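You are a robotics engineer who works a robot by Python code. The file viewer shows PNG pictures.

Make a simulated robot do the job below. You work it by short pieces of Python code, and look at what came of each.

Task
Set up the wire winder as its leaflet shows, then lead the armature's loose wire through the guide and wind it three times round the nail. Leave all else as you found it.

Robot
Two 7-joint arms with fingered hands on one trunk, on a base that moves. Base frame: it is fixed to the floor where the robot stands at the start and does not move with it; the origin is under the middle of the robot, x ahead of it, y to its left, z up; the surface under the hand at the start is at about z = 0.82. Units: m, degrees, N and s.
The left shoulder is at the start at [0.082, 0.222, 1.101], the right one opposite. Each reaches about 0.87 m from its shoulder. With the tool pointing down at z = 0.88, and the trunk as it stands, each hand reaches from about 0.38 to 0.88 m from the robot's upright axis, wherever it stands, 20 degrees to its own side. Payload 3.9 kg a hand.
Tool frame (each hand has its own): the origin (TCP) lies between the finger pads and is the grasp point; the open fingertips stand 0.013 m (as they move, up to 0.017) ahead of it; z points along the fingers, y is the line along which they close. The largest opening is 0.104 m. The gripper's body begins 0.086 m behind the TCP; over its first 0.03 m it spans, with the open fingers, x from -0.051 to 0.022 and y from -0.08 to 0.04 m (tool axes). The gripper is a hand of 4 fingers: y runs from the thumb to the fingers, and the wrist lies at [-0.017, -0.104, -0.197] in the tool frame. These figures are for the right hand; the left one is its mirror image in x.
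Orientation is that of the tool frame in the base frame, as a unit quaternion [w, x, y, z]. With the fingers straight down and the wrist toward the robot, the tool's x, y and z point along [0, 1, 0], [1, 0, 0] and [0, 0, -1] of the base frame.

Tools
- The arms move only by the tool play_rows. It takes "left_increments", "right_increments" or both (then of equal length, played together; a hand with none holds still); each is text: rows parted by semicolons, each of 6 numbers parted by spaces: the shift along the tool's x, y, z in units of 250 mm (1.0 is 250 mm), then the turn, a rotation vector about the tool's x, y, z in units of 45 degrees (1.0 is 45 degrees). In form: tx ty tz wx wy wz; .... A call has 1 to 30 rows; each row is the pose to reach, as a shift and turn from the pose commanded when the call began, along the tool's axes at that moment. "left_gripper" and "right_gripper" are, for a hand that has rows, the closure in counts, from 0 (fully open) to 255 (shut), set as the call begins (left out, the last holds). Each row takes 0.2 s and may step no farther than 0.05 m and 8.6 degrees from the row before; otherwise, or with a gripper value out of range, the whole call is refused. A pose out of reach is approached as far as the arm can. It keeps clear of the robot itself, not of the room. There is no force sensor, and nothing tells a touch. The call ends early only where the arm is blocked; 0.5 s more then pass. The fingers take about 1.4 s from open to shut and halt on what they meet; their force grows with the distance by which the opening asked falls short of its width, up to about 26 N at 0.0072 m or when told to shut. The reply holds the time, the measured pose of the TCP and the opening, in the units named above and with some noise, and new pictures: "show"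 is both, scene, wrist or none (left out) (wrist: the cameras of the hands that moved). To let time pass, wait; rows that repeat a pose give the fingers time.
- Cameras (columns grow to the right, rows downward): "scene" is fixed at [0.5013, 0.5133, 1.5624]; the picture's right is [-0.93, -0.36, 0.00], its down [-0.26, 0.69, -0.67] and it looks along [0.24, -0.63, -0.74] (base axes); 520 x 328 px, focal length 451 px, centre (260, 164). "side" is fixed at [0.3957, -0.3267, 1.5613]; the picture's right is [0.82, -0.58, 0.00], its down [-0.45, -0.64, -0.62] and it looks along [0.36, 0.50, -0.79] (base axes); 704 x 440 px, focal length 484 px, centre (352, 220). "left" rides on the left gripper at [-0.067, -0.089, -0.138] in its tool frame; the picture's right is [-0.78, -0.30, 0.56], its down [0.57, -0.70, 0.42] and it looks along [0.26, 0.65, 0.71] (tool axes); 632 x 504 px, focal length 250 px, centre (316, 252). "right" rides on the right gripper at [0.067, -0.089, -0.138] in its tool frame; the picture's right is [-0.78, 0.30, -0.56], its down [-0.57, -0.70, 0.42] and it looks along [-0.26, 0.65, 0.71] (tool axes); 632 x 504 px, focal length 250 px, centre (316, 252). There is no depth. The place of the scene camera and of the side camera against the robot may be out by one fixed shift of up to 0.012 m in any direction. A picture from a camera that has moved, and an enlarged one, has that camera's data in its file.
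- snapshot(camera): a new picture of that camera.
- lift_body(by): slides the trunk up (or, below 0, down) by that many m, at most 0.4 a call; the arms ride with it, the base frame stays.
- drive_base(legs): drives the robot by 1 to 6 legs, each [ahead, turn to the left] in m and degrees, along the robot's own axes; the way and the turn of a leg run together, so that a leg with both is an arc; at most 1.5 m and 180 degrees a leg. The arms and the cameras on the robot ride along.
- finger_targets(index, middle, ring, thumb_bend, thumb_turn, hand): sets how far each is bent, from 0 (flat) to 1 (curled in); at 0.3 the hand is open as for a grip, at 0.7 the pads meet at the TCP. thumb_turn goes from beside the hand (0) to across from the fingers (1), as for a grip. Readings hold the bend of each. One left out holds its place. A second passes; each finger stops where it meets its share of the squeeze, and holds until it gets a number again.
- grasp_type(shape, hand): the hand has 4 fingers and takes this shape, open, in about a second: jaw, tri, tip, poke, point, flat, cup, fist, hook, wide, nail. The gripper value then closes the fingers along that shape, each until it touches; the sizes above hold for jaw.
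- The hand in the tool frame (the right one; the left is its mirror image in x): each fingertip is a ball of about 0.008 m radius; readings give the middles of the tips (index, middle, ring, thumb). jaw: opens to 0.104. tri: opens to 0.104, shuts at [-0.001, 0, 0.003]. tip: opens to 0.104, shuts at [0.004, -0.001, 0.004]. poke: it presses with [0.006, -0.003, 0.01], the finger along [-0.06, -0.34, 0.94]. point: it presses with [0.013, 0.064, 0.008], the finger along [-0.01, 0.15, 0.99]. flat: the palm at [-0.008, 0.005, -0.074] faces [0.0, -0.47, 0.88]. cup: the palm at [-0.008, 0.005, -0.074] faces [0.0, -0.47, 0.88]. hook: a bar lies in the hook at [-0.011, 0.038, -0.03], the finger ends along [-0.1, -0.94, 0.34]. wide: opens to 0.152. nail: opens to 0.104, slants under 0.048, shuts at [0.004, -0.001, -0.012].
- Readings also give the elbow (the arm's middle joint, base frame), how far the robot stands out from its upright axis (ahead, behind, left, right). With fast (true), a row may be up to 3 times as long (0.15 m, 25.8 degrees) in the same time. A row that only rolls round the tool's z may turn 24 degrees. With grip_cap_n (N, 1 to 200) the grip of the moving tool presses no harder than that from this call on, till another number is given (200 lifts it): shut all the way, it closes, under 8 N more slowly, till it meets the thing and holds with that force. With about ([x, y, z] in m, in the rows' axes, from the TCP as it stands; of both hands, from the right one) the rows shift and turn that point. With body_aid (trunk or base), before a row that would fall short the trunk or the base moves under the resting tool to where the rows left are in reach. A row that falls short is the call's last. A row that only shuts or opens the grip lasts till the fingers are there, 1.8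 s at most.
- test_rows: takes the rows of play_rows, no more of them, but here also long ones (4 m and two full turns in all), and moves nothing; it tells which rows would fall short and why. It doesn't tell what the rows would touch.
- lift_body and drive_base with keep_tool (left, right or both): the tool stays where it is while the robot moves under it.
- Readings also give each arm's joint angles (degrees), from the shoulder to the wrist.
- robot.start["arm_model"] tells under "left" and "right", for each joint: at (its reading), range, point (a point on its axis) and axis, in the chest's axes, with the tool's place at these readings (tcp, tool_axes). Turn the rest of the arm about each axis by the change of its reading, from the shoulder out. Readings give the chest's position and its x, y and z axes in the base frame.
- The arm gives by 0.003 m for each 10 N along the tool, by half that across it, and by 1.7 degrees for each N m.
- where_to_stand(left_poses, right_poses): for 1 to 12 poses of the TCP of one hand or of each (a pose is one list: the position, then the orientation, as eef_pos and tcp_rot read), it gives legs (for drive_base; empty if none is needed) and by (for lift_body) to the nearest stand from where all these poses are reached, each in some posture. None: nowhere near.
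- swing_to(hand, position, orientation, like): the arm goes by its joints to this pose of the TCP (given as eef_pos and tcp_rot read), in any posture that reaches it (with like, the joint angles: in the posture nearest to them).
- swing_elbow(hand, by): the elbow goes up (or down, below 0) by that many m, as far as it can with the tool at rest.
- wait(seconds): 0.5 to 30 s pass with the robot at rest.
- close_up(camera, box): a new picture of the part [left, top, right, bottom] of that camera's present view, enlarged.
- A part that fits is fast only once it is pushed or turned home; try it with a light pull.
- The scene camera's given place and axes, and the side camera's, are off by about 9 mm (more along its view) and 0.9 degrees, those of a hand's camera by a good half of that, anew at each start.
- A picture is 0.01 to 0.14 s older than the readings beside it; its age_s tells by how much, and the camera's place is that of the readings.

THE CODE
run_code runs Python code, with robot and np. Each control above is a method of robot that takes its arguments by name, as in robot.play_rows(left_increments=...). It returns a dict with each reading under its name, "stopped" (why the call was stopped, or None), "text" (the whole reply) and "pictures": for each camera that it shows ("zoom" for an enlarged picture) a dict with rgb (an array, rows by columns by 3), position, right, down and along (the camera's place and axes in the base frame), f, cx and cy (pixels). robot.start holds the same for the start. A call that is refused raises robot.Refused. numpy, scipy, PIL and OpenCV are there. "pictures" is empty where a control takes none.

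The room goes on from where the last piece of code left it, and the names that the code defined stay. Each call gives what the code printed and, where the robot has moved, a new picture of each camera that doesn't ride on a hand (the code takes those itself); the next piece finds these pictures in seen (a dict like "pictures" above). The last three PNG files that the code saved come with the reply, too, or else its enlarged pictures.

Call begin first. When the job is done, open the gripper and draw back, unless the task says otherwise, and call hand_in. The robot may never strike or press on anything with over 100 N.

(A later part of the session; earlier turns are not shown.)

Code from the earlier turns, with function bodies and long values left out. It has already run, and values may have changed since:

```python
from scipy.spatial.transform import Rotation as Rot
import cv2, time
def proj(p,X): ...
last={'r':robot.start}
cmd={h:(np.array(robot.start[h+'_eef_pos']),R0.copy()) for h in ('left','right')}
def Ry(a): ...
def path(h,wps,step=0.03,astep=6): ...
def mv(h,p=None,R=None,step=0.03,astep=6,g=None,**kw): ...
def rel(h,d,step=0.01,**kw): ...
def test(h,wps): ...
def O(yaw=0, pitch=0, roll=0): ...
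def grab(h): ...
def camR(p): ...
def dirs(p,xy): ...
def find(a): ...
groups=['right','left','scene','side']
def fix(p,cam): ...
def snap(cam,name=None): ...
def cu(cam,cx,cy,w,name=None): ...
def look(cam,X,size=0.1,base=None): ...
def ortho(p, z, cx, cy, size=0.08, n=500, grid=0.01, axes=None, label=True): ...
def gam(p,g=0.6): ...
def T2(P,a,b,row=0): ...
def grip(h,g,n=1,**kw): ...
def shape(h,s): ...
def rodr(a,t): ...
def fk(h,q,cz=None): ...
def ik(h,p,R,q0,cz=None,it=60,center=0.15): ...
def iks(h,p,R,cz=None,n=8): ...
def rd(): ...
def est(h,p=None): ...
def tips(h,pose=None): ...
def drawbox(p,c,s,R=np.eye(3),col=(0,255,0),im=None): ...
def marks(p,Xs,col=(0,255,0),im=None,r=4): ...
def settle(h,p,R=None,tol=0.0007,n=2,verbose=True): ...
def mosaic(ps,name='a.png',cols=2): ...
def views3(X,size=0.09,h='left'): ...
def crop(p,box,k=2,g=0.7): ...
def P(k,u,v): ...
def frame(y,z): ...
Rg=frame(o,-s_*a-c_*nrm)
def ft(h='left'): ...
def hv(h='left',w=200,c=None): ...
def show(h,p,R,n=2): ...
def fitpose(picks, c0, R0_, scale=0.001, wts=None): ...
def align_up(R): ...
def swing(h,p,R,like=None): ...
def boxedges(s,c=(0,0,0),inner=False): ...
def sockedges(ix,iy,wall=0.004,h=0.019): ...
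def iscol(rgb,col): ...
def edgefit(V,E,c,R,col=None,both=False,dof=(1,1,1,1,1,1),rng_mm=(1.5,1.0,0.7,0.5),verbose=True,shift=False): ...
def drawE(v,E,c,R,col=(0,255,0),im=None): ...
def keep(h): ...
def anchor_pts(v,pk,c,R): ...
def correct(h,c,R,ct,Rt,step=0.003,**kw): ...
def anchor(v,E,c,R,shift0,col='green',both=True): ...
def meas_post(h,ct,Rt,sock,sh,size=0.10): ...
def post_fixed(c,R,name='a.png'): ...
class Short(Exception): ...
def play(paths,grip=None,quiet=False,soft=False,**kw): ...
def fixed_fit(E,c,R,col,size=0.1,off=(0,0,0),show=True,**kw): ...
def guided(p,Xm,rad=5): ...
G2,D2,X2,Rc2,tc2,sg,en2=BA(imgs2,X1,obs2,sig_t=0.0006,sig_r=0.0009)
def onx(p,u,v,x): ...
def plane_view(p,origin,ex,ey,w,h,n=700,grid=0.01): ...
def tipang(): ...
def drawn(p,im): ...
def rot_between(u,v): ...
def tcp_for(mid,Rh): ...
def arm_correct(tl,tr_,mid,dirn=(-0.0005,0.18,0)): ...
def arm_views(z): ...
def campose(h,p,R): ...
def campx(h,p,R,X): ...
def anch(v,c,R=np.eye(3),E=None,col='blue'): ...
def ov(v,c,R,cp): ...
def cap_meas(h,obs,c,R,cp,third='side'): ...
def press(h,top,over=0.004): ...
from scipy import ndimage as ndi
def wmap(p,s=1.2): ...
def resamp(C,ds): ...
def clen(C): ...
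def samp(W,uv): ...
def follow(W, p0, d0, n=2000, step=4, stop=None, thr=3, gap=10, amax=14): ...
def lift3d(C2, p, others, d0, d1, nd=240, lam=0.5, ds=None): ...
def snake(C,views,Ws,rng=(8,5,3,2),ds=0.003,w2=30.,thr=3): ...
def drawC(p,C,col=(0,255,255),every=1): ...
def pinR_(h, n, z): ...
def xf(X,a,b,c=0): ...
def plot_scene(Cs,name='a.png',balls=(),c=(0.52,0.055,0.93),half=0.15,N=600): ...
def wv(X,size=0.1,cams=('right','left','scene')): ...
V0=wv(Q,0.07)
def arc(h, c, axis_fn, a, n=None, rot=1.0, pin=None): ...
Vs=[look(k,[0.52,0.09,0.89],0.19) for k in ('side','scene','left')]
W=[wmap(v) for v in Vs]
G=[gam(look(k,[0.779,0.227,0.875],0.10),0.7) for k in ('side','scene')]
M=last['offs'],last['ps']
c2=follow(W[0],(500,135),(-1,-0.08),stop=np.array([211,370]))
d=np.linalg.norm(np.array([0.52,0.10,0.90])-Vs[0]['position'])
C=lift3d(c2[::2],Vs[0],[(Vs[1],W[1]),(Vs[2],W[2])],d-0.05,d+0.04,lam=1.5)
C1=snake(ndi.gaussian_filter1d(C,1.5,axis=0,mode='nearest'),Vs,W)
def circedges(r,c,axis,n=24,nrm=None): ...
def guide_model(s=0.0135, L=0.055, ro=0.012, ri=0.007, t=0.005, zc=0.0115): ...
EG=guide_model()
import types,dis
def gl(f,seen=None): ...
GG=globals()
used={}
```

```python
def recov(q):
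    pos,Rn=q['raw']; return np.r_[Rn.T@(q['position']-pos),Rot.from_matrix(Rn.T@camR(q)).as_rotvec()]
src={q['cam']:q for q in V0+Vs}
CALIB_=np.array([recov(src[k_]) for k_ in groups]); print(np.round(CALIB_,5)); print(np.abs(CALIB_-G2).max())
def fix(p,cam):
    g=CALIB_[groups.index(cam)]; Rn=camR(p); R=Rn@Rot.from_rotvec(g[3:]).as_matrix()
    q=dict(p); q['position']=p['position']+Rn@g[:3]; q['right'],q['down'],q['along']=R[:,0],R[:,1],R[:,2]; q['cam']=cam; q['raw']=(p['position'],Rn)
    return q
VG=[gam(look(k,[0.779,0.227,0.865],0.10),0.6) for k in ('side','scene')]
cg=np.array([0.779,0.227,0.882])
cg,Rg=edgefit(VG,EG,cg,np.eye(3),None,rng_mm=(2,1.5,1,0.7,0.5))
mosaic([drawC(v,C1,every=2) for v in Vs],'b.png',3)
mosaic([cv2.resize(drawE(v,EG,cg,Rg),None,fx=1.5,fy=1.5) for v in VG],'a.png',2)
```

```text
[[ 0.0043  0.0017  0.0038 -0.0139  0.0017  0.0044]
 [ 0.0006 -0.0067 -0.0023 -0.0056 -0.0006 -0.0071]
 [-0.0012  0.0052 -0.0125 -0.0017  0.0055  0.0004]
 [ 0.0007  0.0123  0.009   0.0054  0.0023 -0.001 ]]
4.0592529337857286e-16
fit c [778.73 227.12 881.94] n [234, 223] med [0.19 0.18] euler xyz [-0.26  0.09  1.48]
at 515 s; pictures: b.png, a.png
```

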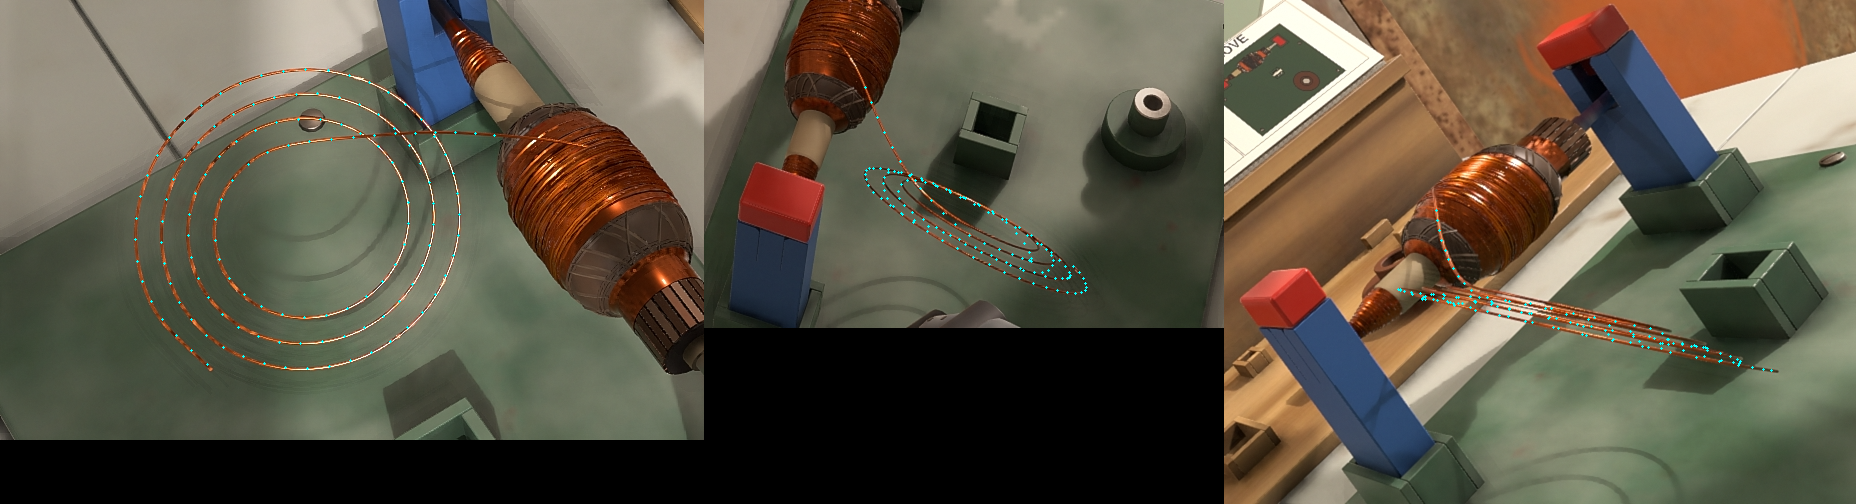

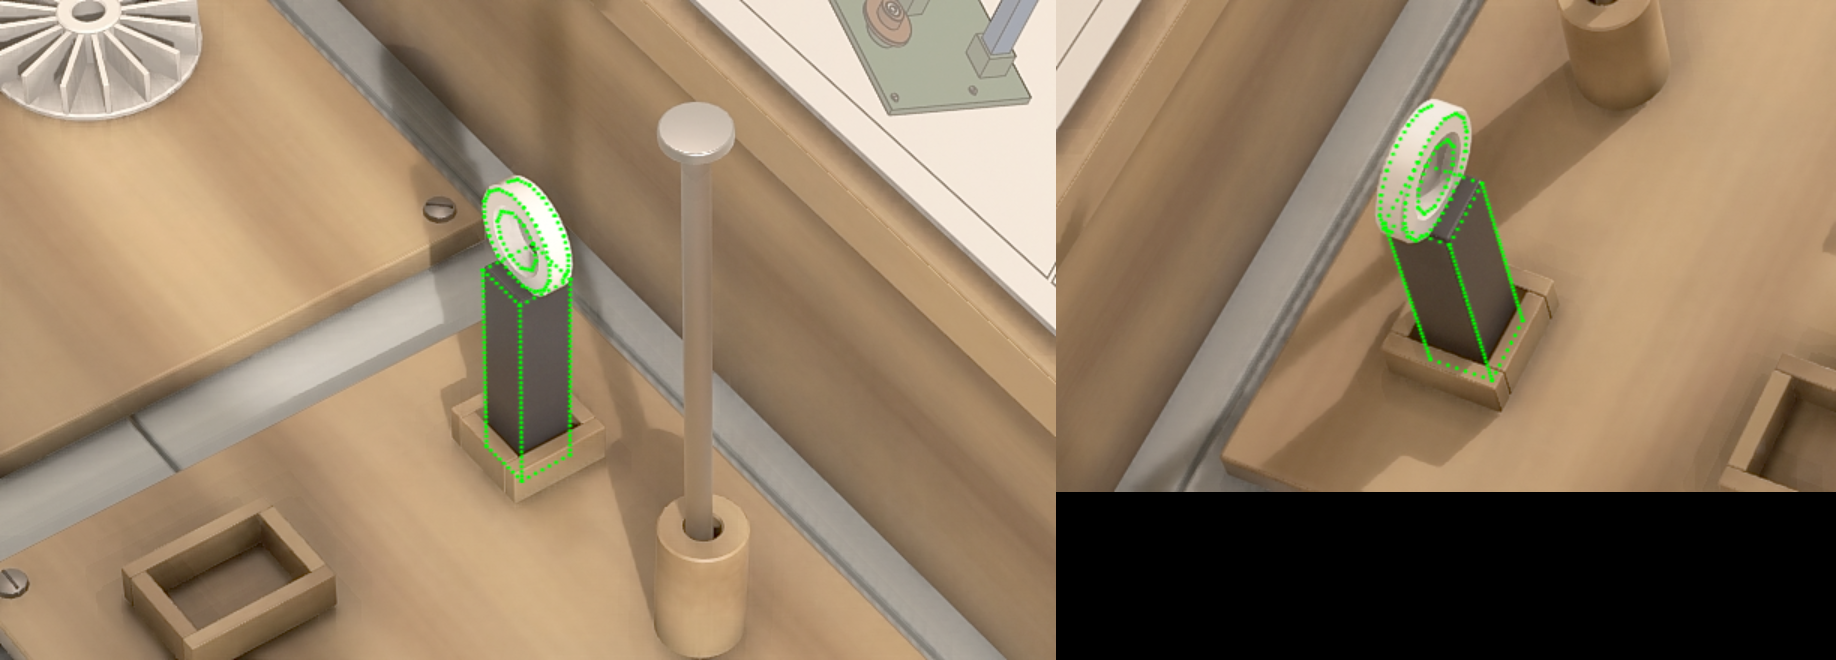

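```python
RINGC=cg+Rg@np.array([0,0,0.0115]); print(RINGC)
Rt=Ry(-8)@O(1.5)
gpt=np.array([0.001,0.0005,0.003])
pg=RINGC-Rt@gpt
print(show('left',pg,Rt),show('left',np.array([0.516,0.039,0.895]),Rt))
mv('left',[0.52,0.27,1.06],O(-20,35))
swing('left',[0.66,0.26,1.07],Rt,like=[50,75,-30,120,90,-70,0])
shape('left','tri'); grip('left',195,grip_cap_n=12)
mv('left',pg+[-0.012,0,0.055],Rt)
settle('left',pg+[-0.012,0,0.055]); print(last['r']['left_joint angles'],last['r']['left_fingertips'])
V=views3(RINGC+[0,0,0.02],0.12)
mosaic([drawn(v,drawE(v,EG,cg,Rg)) for v in V],'a.png',3)
```

```text
[0.7787 0.2272 0.8934]
[([58, 46, -50, 76, 42, -59, 44], 56), ([69, 51, -57, 58, -117, 50, -154], 18)] [([73, 56, -65, 119, -135, 83, -99], 24), ([56, 50, -67, 131, 25, -92, 88], 12)]
left pos [0.5199 0.2706 1.0601] err mm [-0.1  0.6  0.1] aerr 0.22 w 0.0349 t 516.6 stop None
left pos [0.6608 0.261  1.0691] err mm [ 0.8  1.  -0.9] aerr 0.31 w 0.0349 t 519.9 stop None
[59.4, 69.7, -35.7, 107.0, 59.1, -79.0, 47.3]
left pos [0.7679 0.2251 0.9521] err mm [ 2.  -1.1  0.8] aerr 0.27 w 0.0241 t 524.7 stop None
settled [0.7658 0.2253 0.9504] err [-0.  -0.8 -0.9] cmd off [-1.4 -0.2  0.1]
[62.1, 50.2, -48.6, 81.5, 46.0, -64.6, 44.7] [[-0.0093, 0.0205, 0.0038], [0.0109, 0.0198, 0.0041], [0.0299, -0.0073, -0.0538], [0.0001, -0.0209, 0.0029]]
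at 526 s; pictures: scene, side, a.png
```

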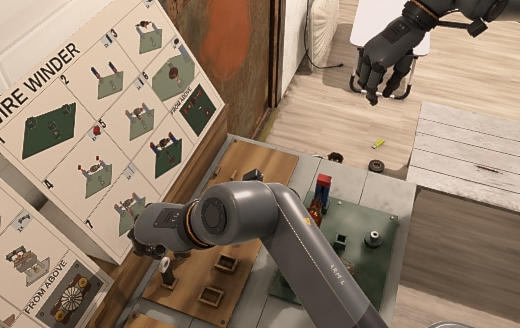

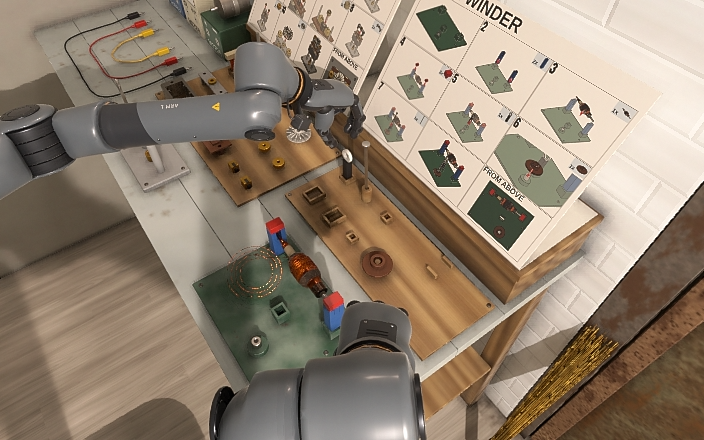

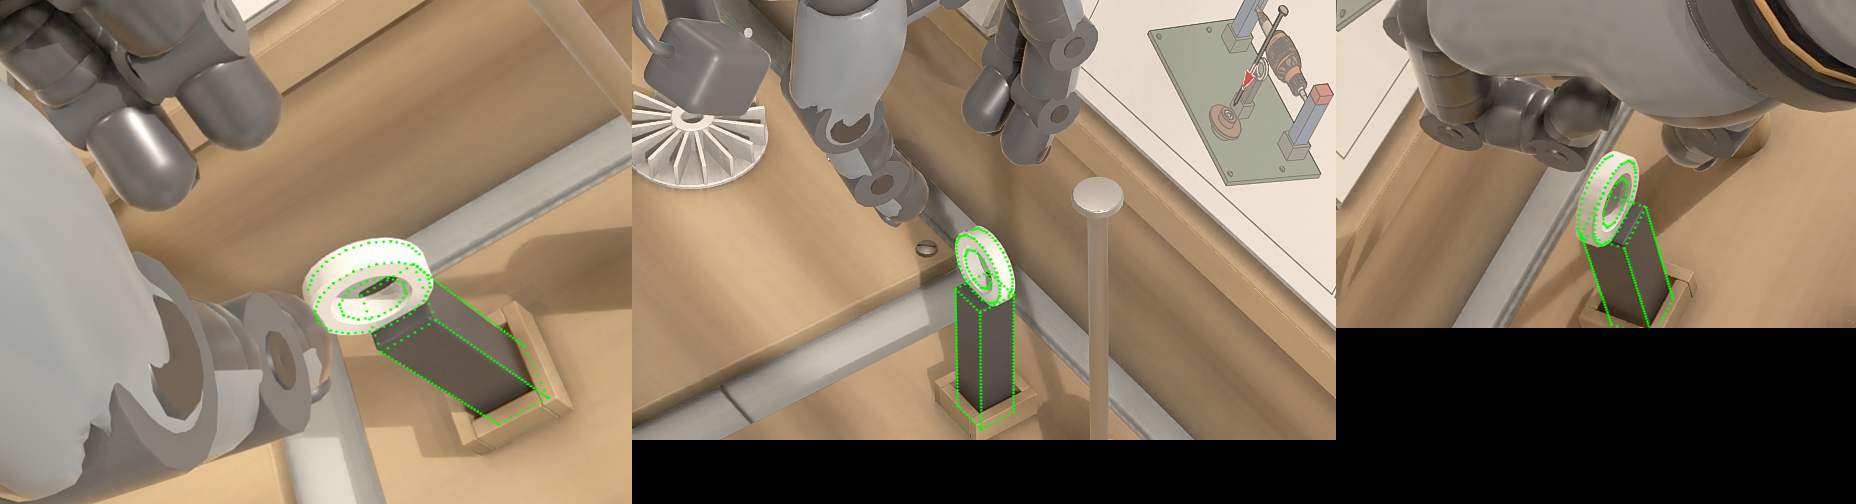

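```python
EG=guide_model(s=0.0137,ro=0.0125,ri=0.0075,t=0.006,zc=0.0118)
cg2,Rg2=edgefit(V,EG,cg,Rg,None,rng_mm=(1.5,1,0.7,0.5))
o1=[drawn(v,drawE(v,EG,cg2,Rg2)) for v in V]
cg,Rg=cg2,Rg2
RINGC=cg+Rg@np.array([0,0,0.0118]); pg=RINGC+[0,0,0.001]-Rt@gpt
mv('left',pg+[-0.003,0,0.025],Rt,step=0.01); mv('left',pg,Rt,step=0.006); settle('left',pg)
V=views3(RINGC,0.07)
mosaic(o1+V,'a.png',3)
```

```text
fit c [778.71 226.99 882.12] n [239, 262, 243] med [0.2  0.17 0.15] euler xyz [-0.19  0.17  0.58]
left pos [0.7758 0.2256 0.9211] err mm [ 0.9 -0.4 -1.7] aerr 0.15 w 0.0241 t 527.3 stop None
left pos [0.7788 0.2264 0.8982] err mm [0.9 0.4 0.4] aerr 0.15 w 0.0241 t 528.6 stop None
settled [0.7783 0.2256 0.898 ] err [ 0.5 -0.4  0.2] cmd off [0. 0. 0.]
at 529 s; pictures: scene, side, a.png
```

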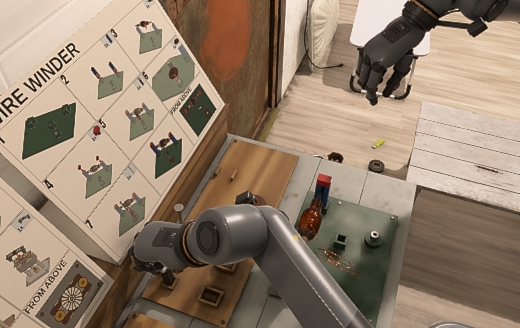

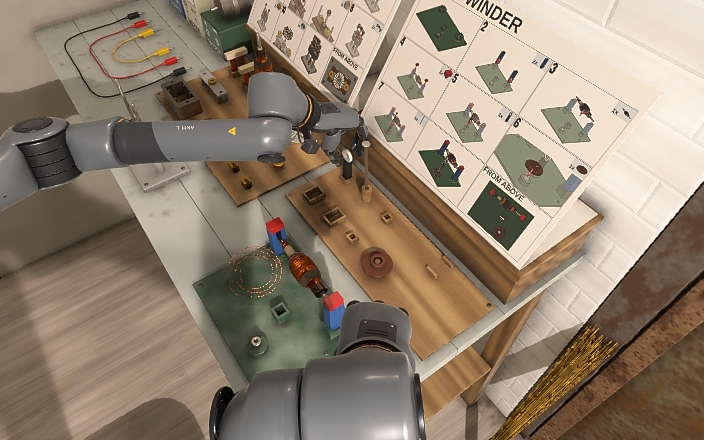

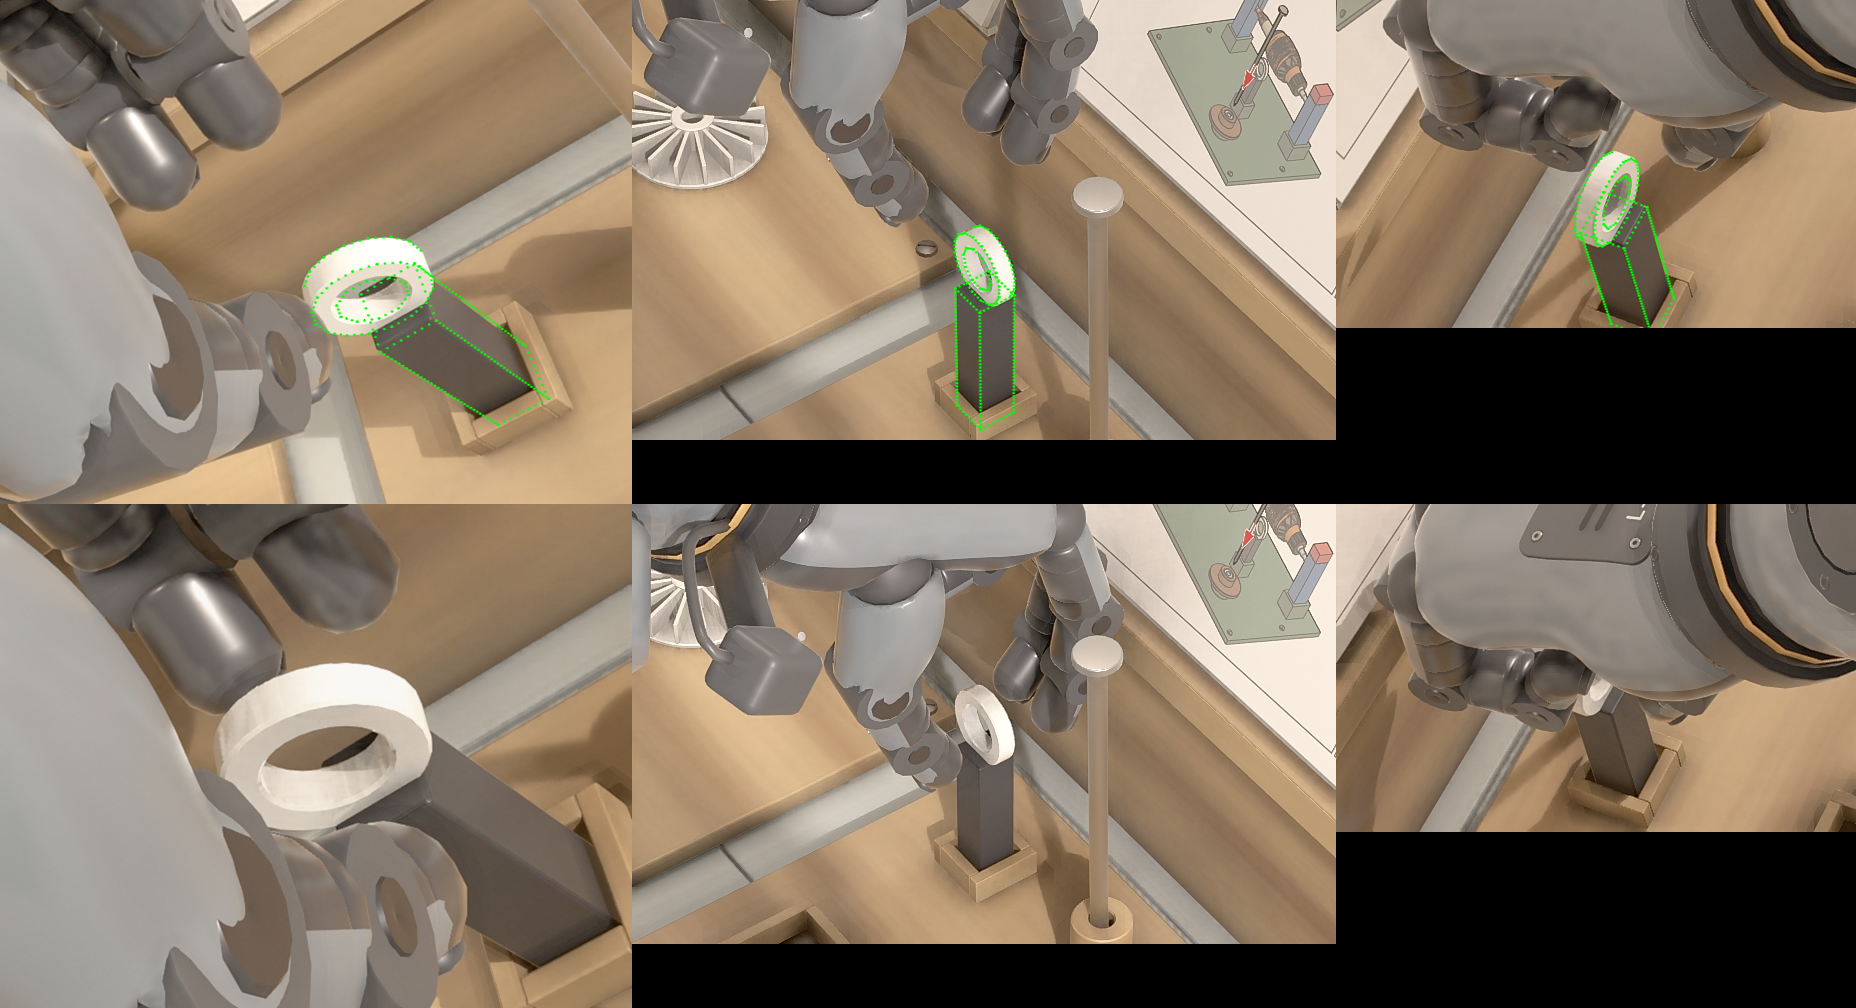

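```python
grip('left',225,grip_cap_n=10); grip('left',255,grip_cap_n=10); rd()
print(last['r']['left_fingertips'],last['r']['left_grip_width'])
V0=views3(RINGC,0.07)
rel('left',[0,0,0.004],step=0.002); rd()
V=views3(RINGC,0.07)
print(last['r']['left_fingertips'],last['r']['left_grip_width'])
mosaic([drawn(v,drawE(v,EG,cg,Rg)) for v in V0]+[drawn(v,drawE(v,EG,cg+[0,0,0.004],Rg)) for v in V],'a.png',3)
```

```text
[[-0.0069, 0.007, 0.0048], [0.0098, 0.0069, 0.0035], [0.0296, -0.0065, -0.0603], [0.0, -0.0062, 0.0016]] 0.0
left pos [0.7789 0.2265 0.9011] err mm [ 1.   0.5 -0.7] aerr 0.17 w 0.0002 t 532.1 stop None
[[-0.0069, 0.007, 0.0048], [0.0098, 0.0069, 0.0035], [0.0305, -0.0055, -0.0636], [0.0, -0.0062, 0.0016]] 0.0002
at 533 s; pictures: scene, side, a.png
```

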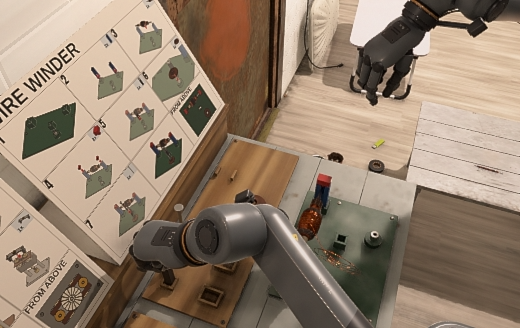

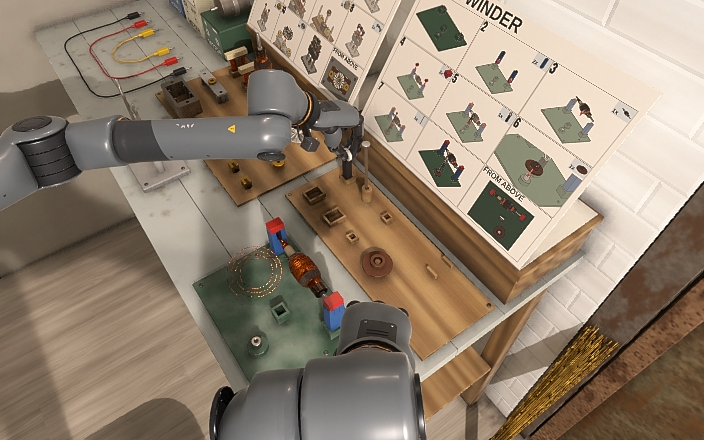

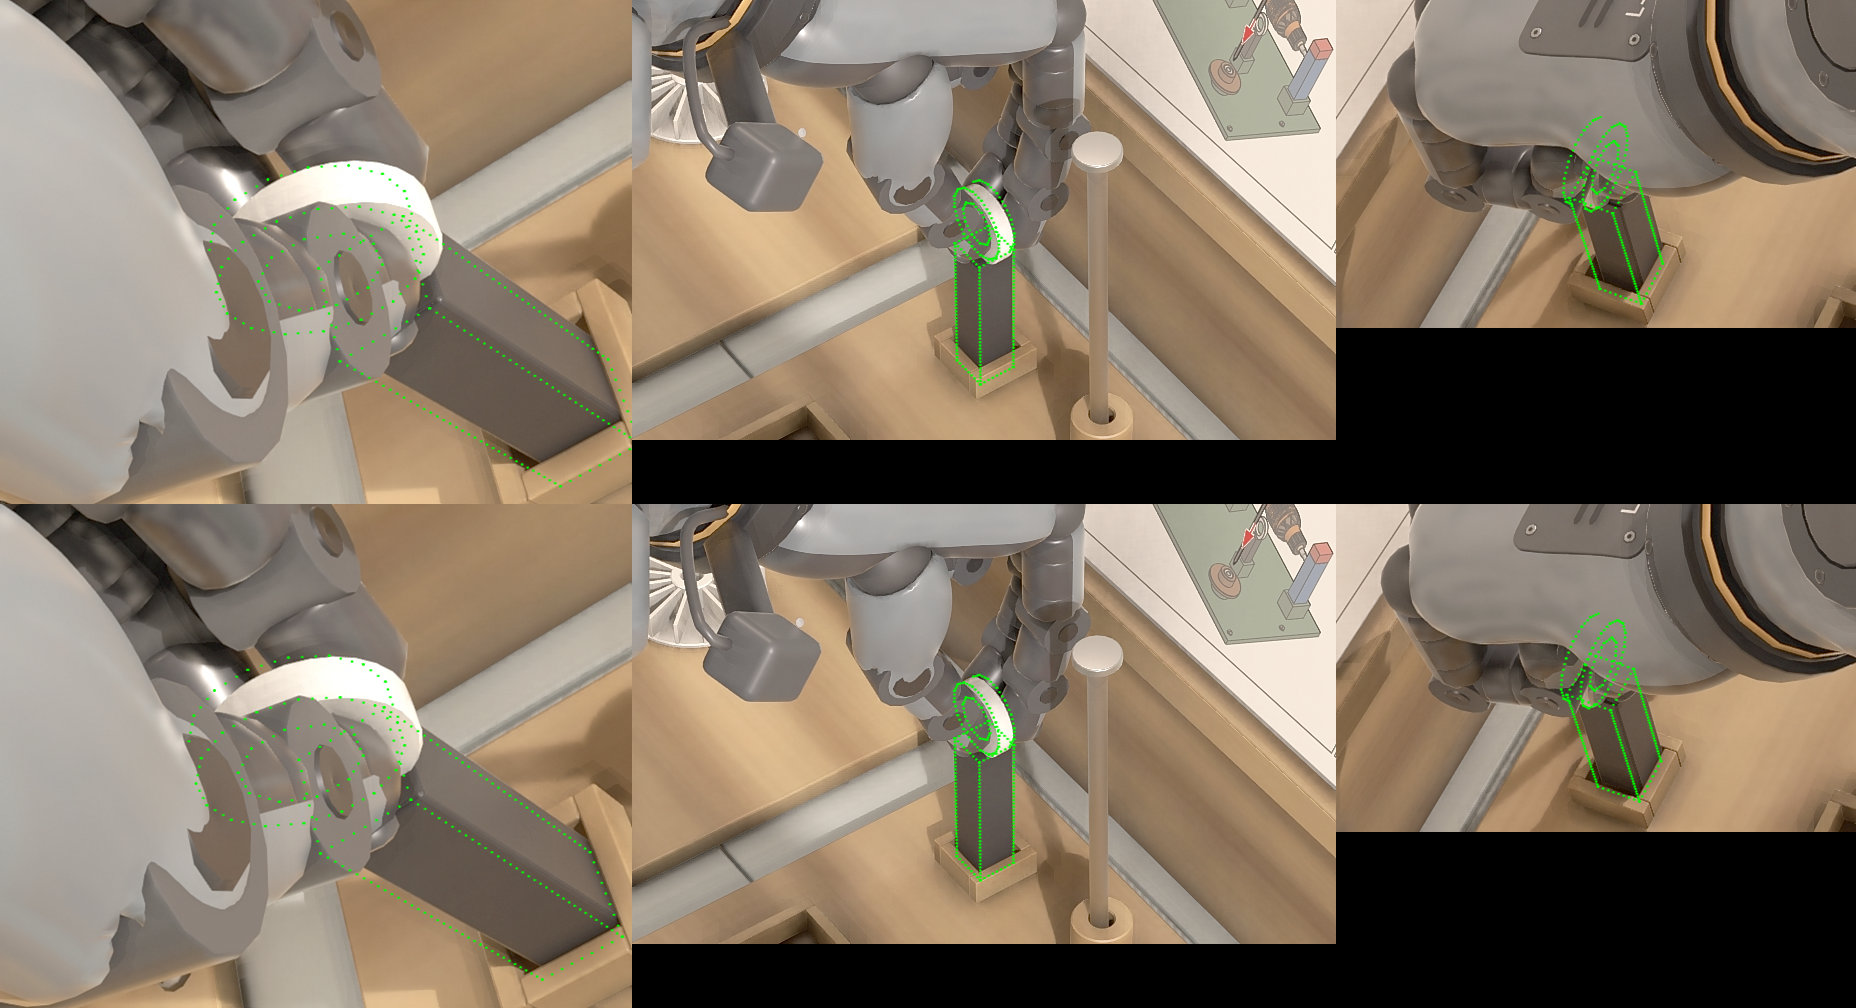

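```python
rel('left',[0,0,0.014],step=0.003); rd()
cgh=cg+[0,0,0.018]
V=views3(cgh+[0,0,-0.02],0.10)
cgh,Rgh=edgefit(V,EG[:12],cgh,Rg,None,rng_mm=(3,2,1.5,1,0.7,0.5))
mosaic([drawn(v,drawE(v,EG,cgh,Rgh)) for v in V],'a.png',3); print(last['r']['left_fingertips'])
```

```text
left pos [0.7791 0.2271 0.9145] err mm [ 1.2  1.1 -1.3] aerr 0.13 w 0.0002 t 534.0 stop None
fit c [777.83 224.99 901.02] n [177, 117, 149] med [0.11 0.34 0.15] euler xyz [-0.65 -0.66  4.38]
[[-0.0069, 0.007, 0.0048], [0.0098, 0.0069, 0.0035], [0.0305, -0.0055, -0.0636], [0.0, -0.0062, 0.0016]]
at 535 s; pictures: scene, side, a.png
```

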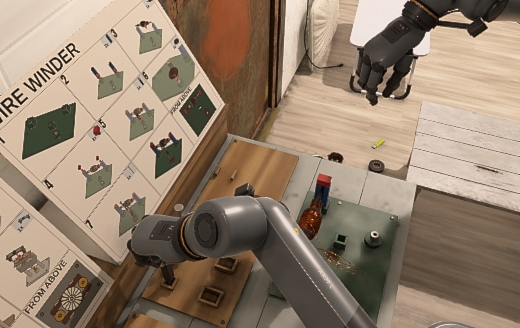

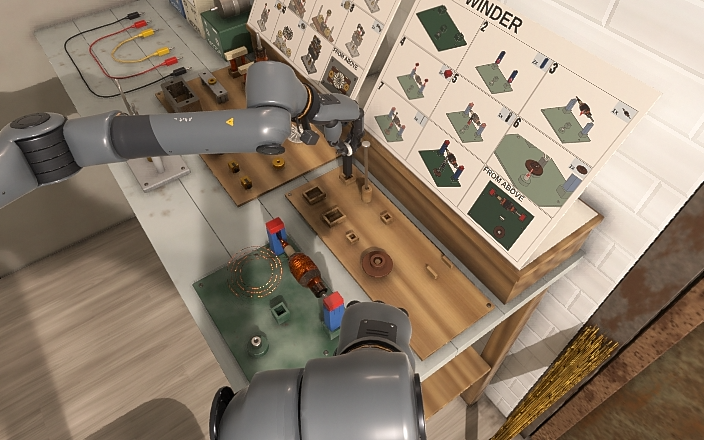

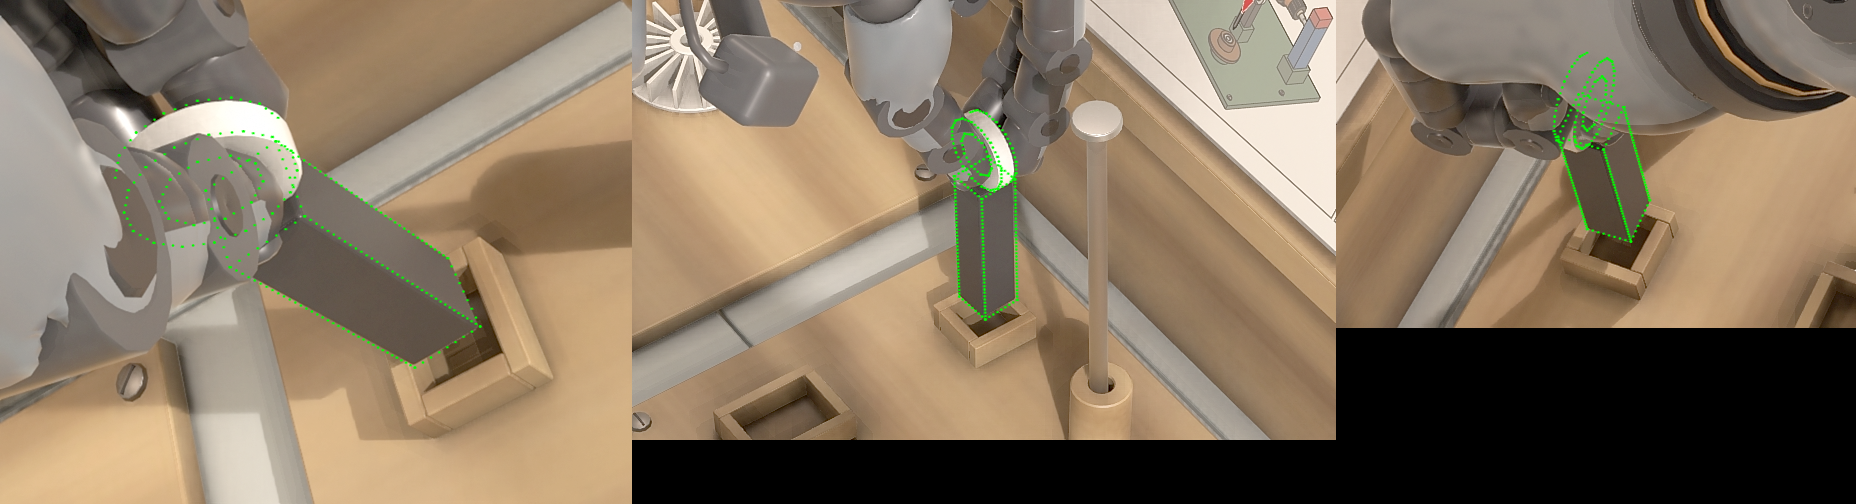

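```python
e,Re=est('left'); GT=(Re.T@(cgh-e),Re.T@Rgh); print(GT[0])
Rd=GT[1].T   # hand orientation with the guide square and upright
def hand_for(c): return np.array(c)-Rd@GT[0]
SGc=np.array([0.5158,0.0391,0.845])
pd=hand_for(SGc+[0,0,0.055+0.006])
wps=[(cmd['left'][0]+[-0.04,0,0.03],None),([0.68,0.22,1.03],Rd),([0.54,0.06,1.03],Rd),(pd+[0,0,0.04],Rd)]
print(test('left',wps+[(pd-[0,0,0.025],Rd)]))
play({'left':path('left',wps,0.025)}); print(last['r']['left_joint angles'])
swing('right',[0.52,-0.17,1.0],O(45,45),like=[15,55,-10,115,-80,35,125])
mv('right',[0.52,-0.14,0.93],O(45,45)); print(last['r']['right_joint angles'])
```

```text
[-0.0012 -0.0027  0.0142]
Traceback (most recent call last):
  File "code139", line 7, in <module>
    print(test('left',wps+[(pd-[0,0,0.025],Rd)]))
          ~~~~^^^^^^^^^^^^^^^^^^^^^^^^^^^^^^^^^^
  File "code4", line 52, in test
    r=robot.test_rows(**{h+'_increments':rows_txt(h,[(np.array(p,float),R) for p,R in wps])}); print(r['text']); return r
                                         ~~~~~~~~^^^^^^^^^^^^^^^^^^^^^^^^^^^^^^^^^^^^^^^^^^
  File "code4", line 18, in rows_txt
    t=Ra.T@(p-p0)/0.25; w=Rot.from_matrix(Ra.T@R).as_rotvec()/(np.pi/4)
                                          ~~~~^~
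ValueError: matmul: Input operand 1 does not have enough dimensions (has 0, gufunc core with signature (n?,k),(k,m?)->(n?,m?) requires 1)
at 535 s; pictures: none, as the robot has not moved
```

```python
wps=[(cmd['left'][0]+[-0.04,0,0.03],Rd),([0.68,0.22,1.03],Rd),([0.54,0.06,1.03],Rd),(pd+[0,0,0.04],Rd)]
test('left',wps+[(pd-[0,0,0.025],Rd)])
play({'left':path('left',wps,0.025)}); print(last['r']['left_joint angles'])
swing('right',[0.52,-0.17,1.0],O(45,45),like=[15,55,-10,115,-80,35,125])
mv('right',[0.52,-0.14,0.93],O(45,45)); print(last['r']['right_joint angles'])
```

```text
every row is in reach
left fingertips at the last pose, as now bent (base frame): [[0.524, 0.033, 0.892], [0.525, 0.051, 0.893], [0.505, 0.071, 0.958], [0.51, 0.041, 0.892]]
left pos [0.5181 0.0418 0.9613] err mm [1.4 1.6 0.9] aerr 0.31 w 0.0002 t 538.9 stop None
[59.8, 52.2, -56.5, 133.6, 37.3, -94.8, 80.3]
right pos [ 0.52   -0.1697  0.9995] err mm [ 0.   0.3 -0.5] aerr 0.25 w 0.0187 t 543.0 stop None
[-3.7, 68.0, -1.4, 119.4, -59.2, 23.2, 127.5]
right pos [ 0.52   -0.1404  0.9309] err mm [ 0.  -0.4  0.9] aerr 0.19 w 0.0187 t 544.0 stop None
[-3.2, 59.5, -11.5, 117.5, -64.3, 19.4, 120.0]
at 544 s; pictures: scene, side
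```

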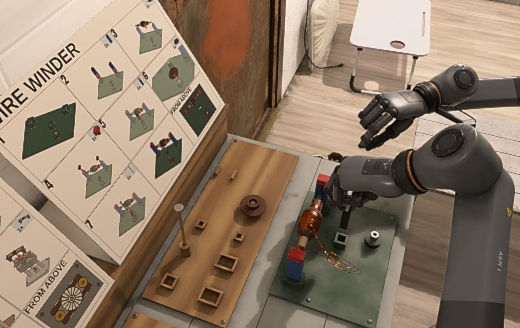

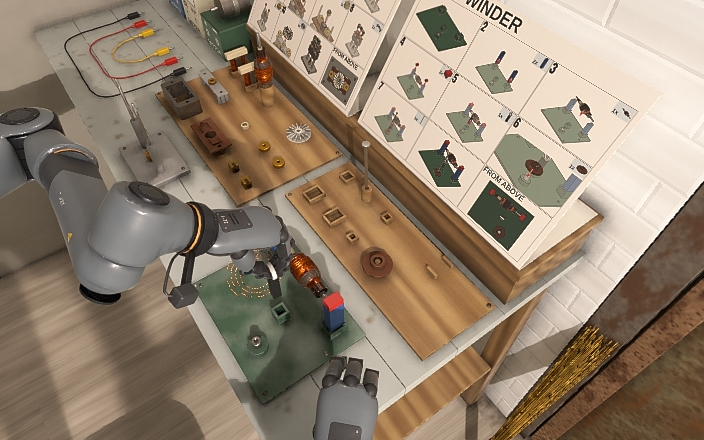

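```python
mv('left',pd+[0,0,0.0],Rd,step=0.01); rd()
ESG=sockedges(0.0145,0.0145)
def guide_meas(size=0.055,cams=('left','right','side','scene'),c=None,R=None,zoff=0.008):
    e,Re=est('left')
    if c is None: c,R=e+Re@GT[0],Re@GT[1]
    V=[gam(look(k,SGc+[0,0,zoff],size)) for k in cams]; out=[]
    for v in V:
        q,sh=anchor(v,ESG,SGc,np.eye(3),np.zeros(3),col='green',both=False); q,sh=anchor(v,ESG,SGc,np.eye(3),sh,col='green',both=False); out.append(q)
    c,R=edgefit(out,EG[:12],c,R,None,rng_mm=(2,1.5,1,0.7,0.5))
    print('bottom - rim',np.round((c-R[:,2]*0.055-SGc)*1e3,2))
    mosaic([drawn(v,drawE(v,ESG,SGc,np.eye(3),(255,255,0),drawE(v,EG[:12],c,R))) for v in out],'a.png',2)
    return c,R
cgh,Rgh=guide_meas()
```

```text
left pos [0.517  0.041  0.9204] err mm [ 0.3  0.8 -0. ] aerr 0.31 w 0.0002 t 545.3 stop None
anchor [0.03 0.18 0.07]
anchor [0.03 0.26 0.1 ]
anchor [ 1.26 -0.98 -0.42]
anchor [ 1.29 -0.99 -0.42]
anchor [0.74 0.35 0.31]
anchor [0.74 0.35 0.31]
anchor [ 0.84  0.57 -0.36]
anchor [ 0.85  0.59 -0.38]
fit c [515.78  39.96 906.29] n [144, 154, 160, 95] med [0.19 0.19 0.14 0.13] euler xyz [-0.02  0.85 -5.08]
bottom - rim [-0.84  0.92  6.29]
at 546 s; pictures: scene, side, a.png
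```

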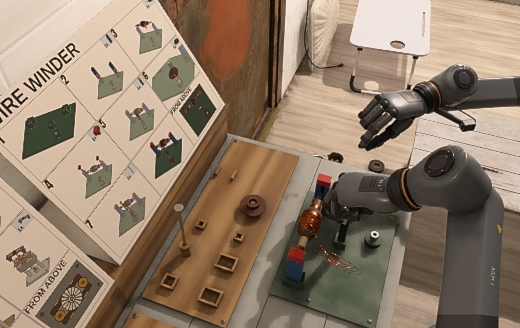

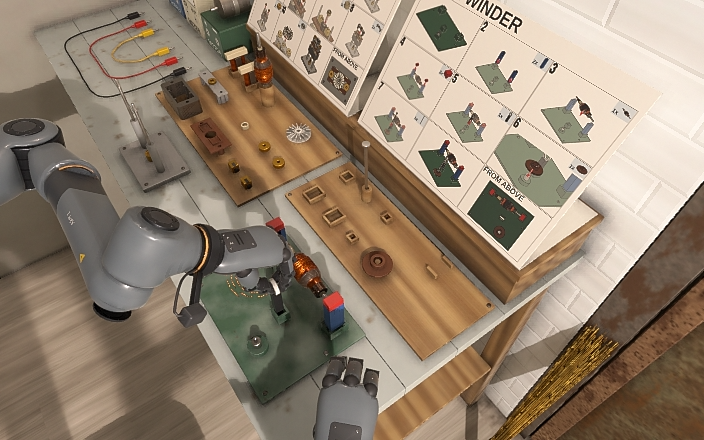

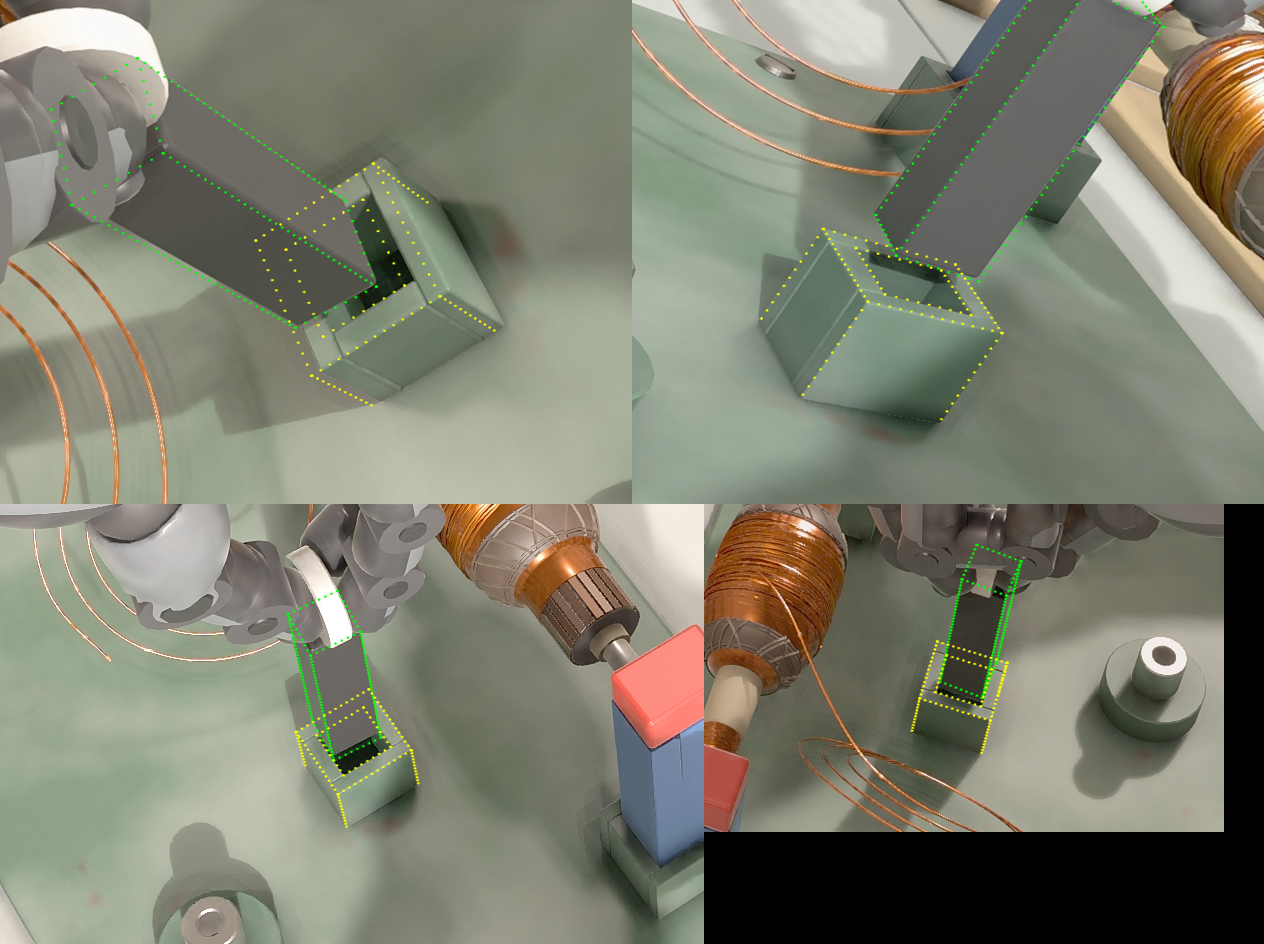

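```python
EG=guide_model(s=0.0133,ro=0.0125,ri=0.008,t=0.006,zc=0.0118)
tgt=SGc+[0,0,0.057]
correct('left',cgh,Rgh,tgt,np.eye(3)); rd()
cgh,Rgh=guide_meas(c=tgt,R=np.eye(3),size=0.045,zoff=0.003)
```

```text
anchor [0.29 0.42 0.31]
anchor [0.3  0.42 0.31]
anchor [ 0.49 -0.51 -0.43]
anchor [ 1.35 -1.02 -0.39]
anchor [0.77 0.37 0.33]
anchor [0.78 0.37 0.33]
anchor [ 0.89  0.5  -0.31]
anchor [ 0.89  0.53 -0.33]
fit c [516.49  39.77 899.11] n [161, 159, 151, 101] med [0.19 0.13 0.21 0.22] euler xyz [-0.87 -0.02  3.13]
bottom - rim [ 0.75 -0.16 -0.89]
at 547 s; pictures: scene, side, a.png
```

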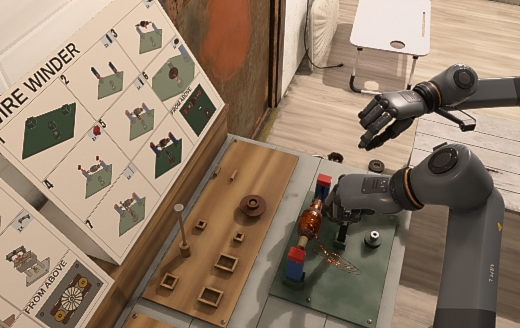

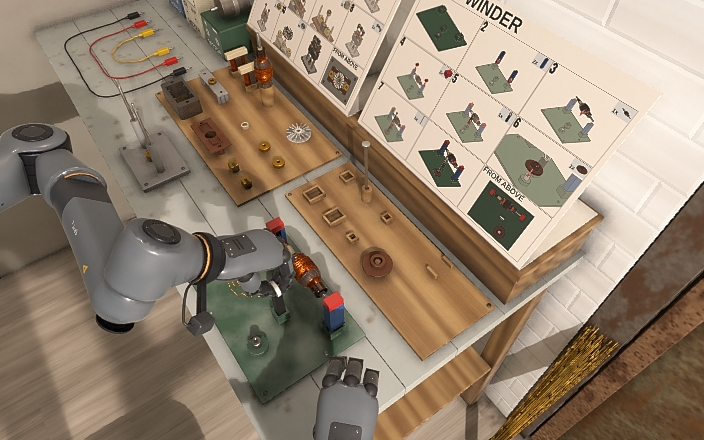

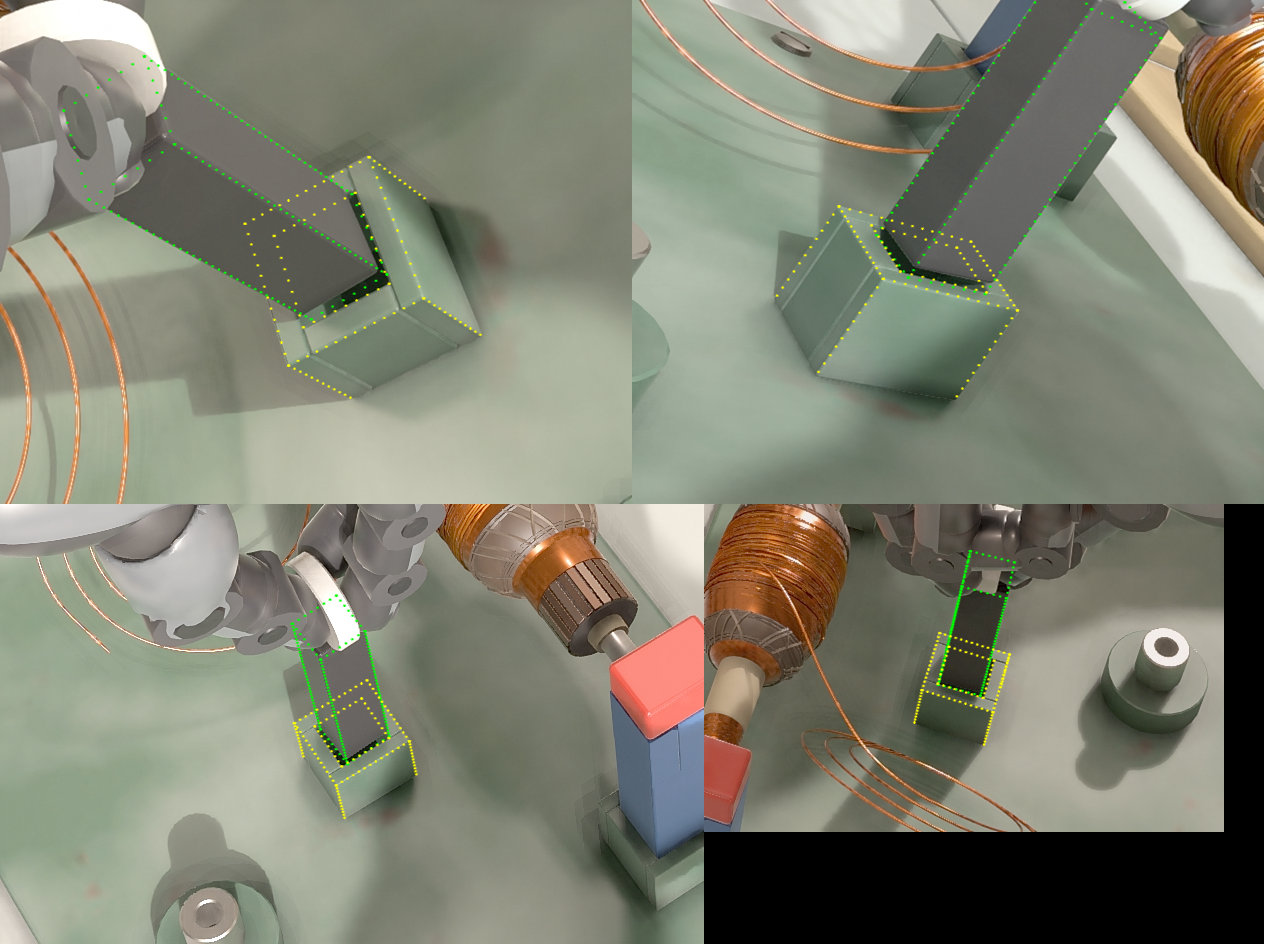

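```python
V=[gam(look(k,SGc+[0,0,0.002],0.02)) for k in ('left','right','side','scene')]
mosaic(V,'a.png',2)
```

```text
at 547 s; pictures: a.png
```

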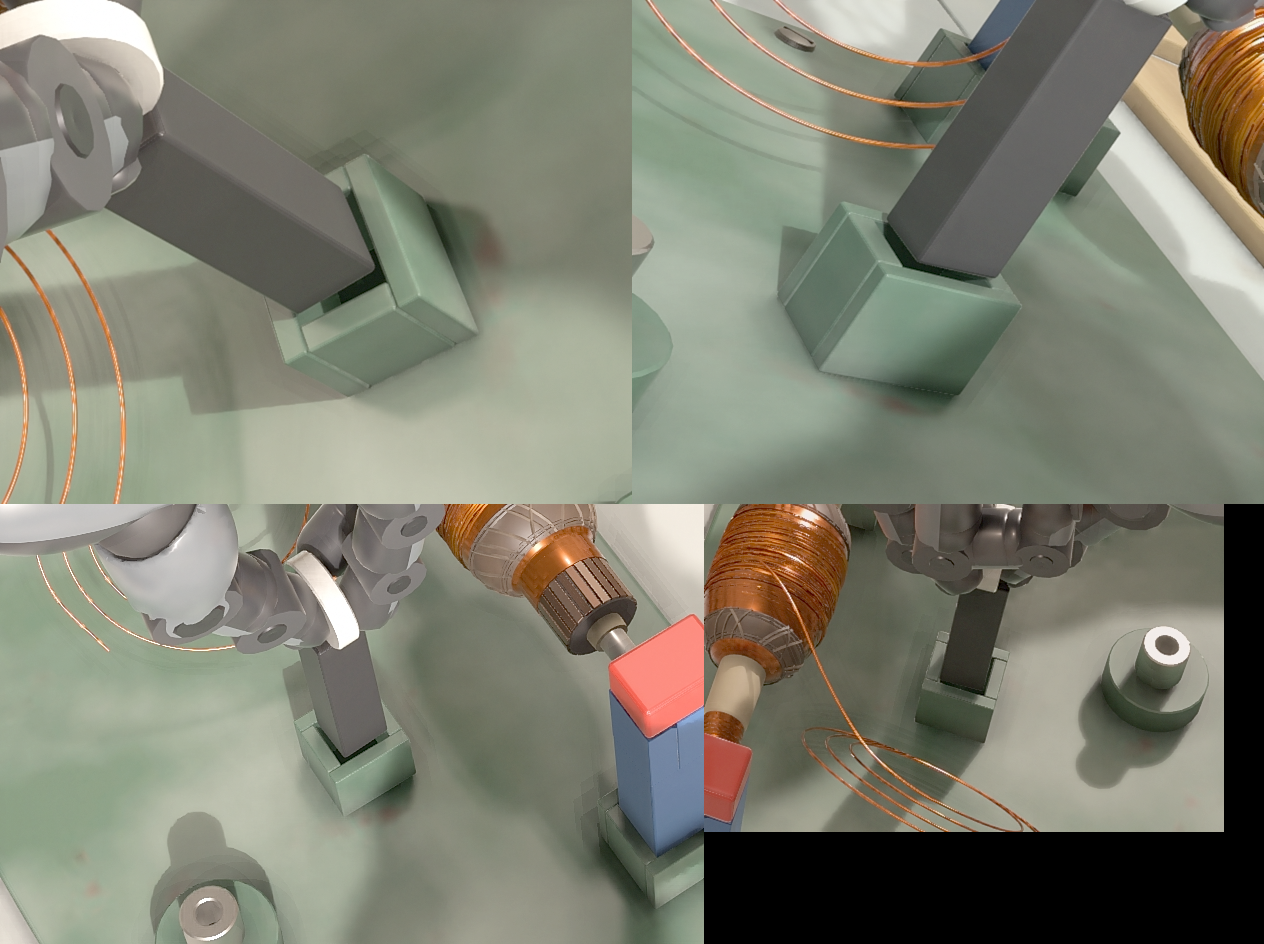

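```python
def reldiff(X,pairs):
    A=[];b=[]
    for k,(u0,v0),(u1,v1) in pairs:
        v=last['ps'][k]; J=np.stack([(proj(v,X+1e-4*e)-proj(v,X))/0.1 for e in np.eye(3)],1); s=np.linalg.norm(J,2)
        A.append(J/s); b.append(np.array([u1-u0,v1-v0])/s)
    A=np.vstack(A); b=np.concatenate(b); x=np.linalg.lstsq(A,b,rcond=None)[0]; return np.round(x,2),np.round(A@x-b,2)
print(reldiff(SGc+[-0.00725,-0.00725,0],[(0,(387,281),(375,266)),(1,(903,264),(920,261)),(2,(341,763),(345,757))]))
print(reldiff(SGc+[0.00725,-0.00725,0],[(0,(356,192),(342,189)),(1,(988,282),(995,278)),(2,(386,737),(386,733))]))
mosaic([cv2.resize(V[0]['rgb'][150:370,250:450],None,fx=3,fy=3,interpolation=cv2.INTER_CUBIC),cv2.resize(V[1]['rgb'][150:370,200:400],None,fx=3,fy=3,interpolation=cv2.INTER_CUBIC),cv2.resize(V[2]['rgb'][175:285,300:400],None,fx=6,fy=6,interpolation=cv2.INTER_CUBIC)],'a.png',3)
```

```text
(array([1.87, 0.23, 1.37]), array([ 0.22,  0.08, -0.18, -0.22,  0.28, -0.18]))
(array([0.89, 1.06, 0.7 ]), array([ 0.53, -0.09, -0.3 , -0.2 ,  0.15, -0.49]))
at 547 s; pictures: a.png
```

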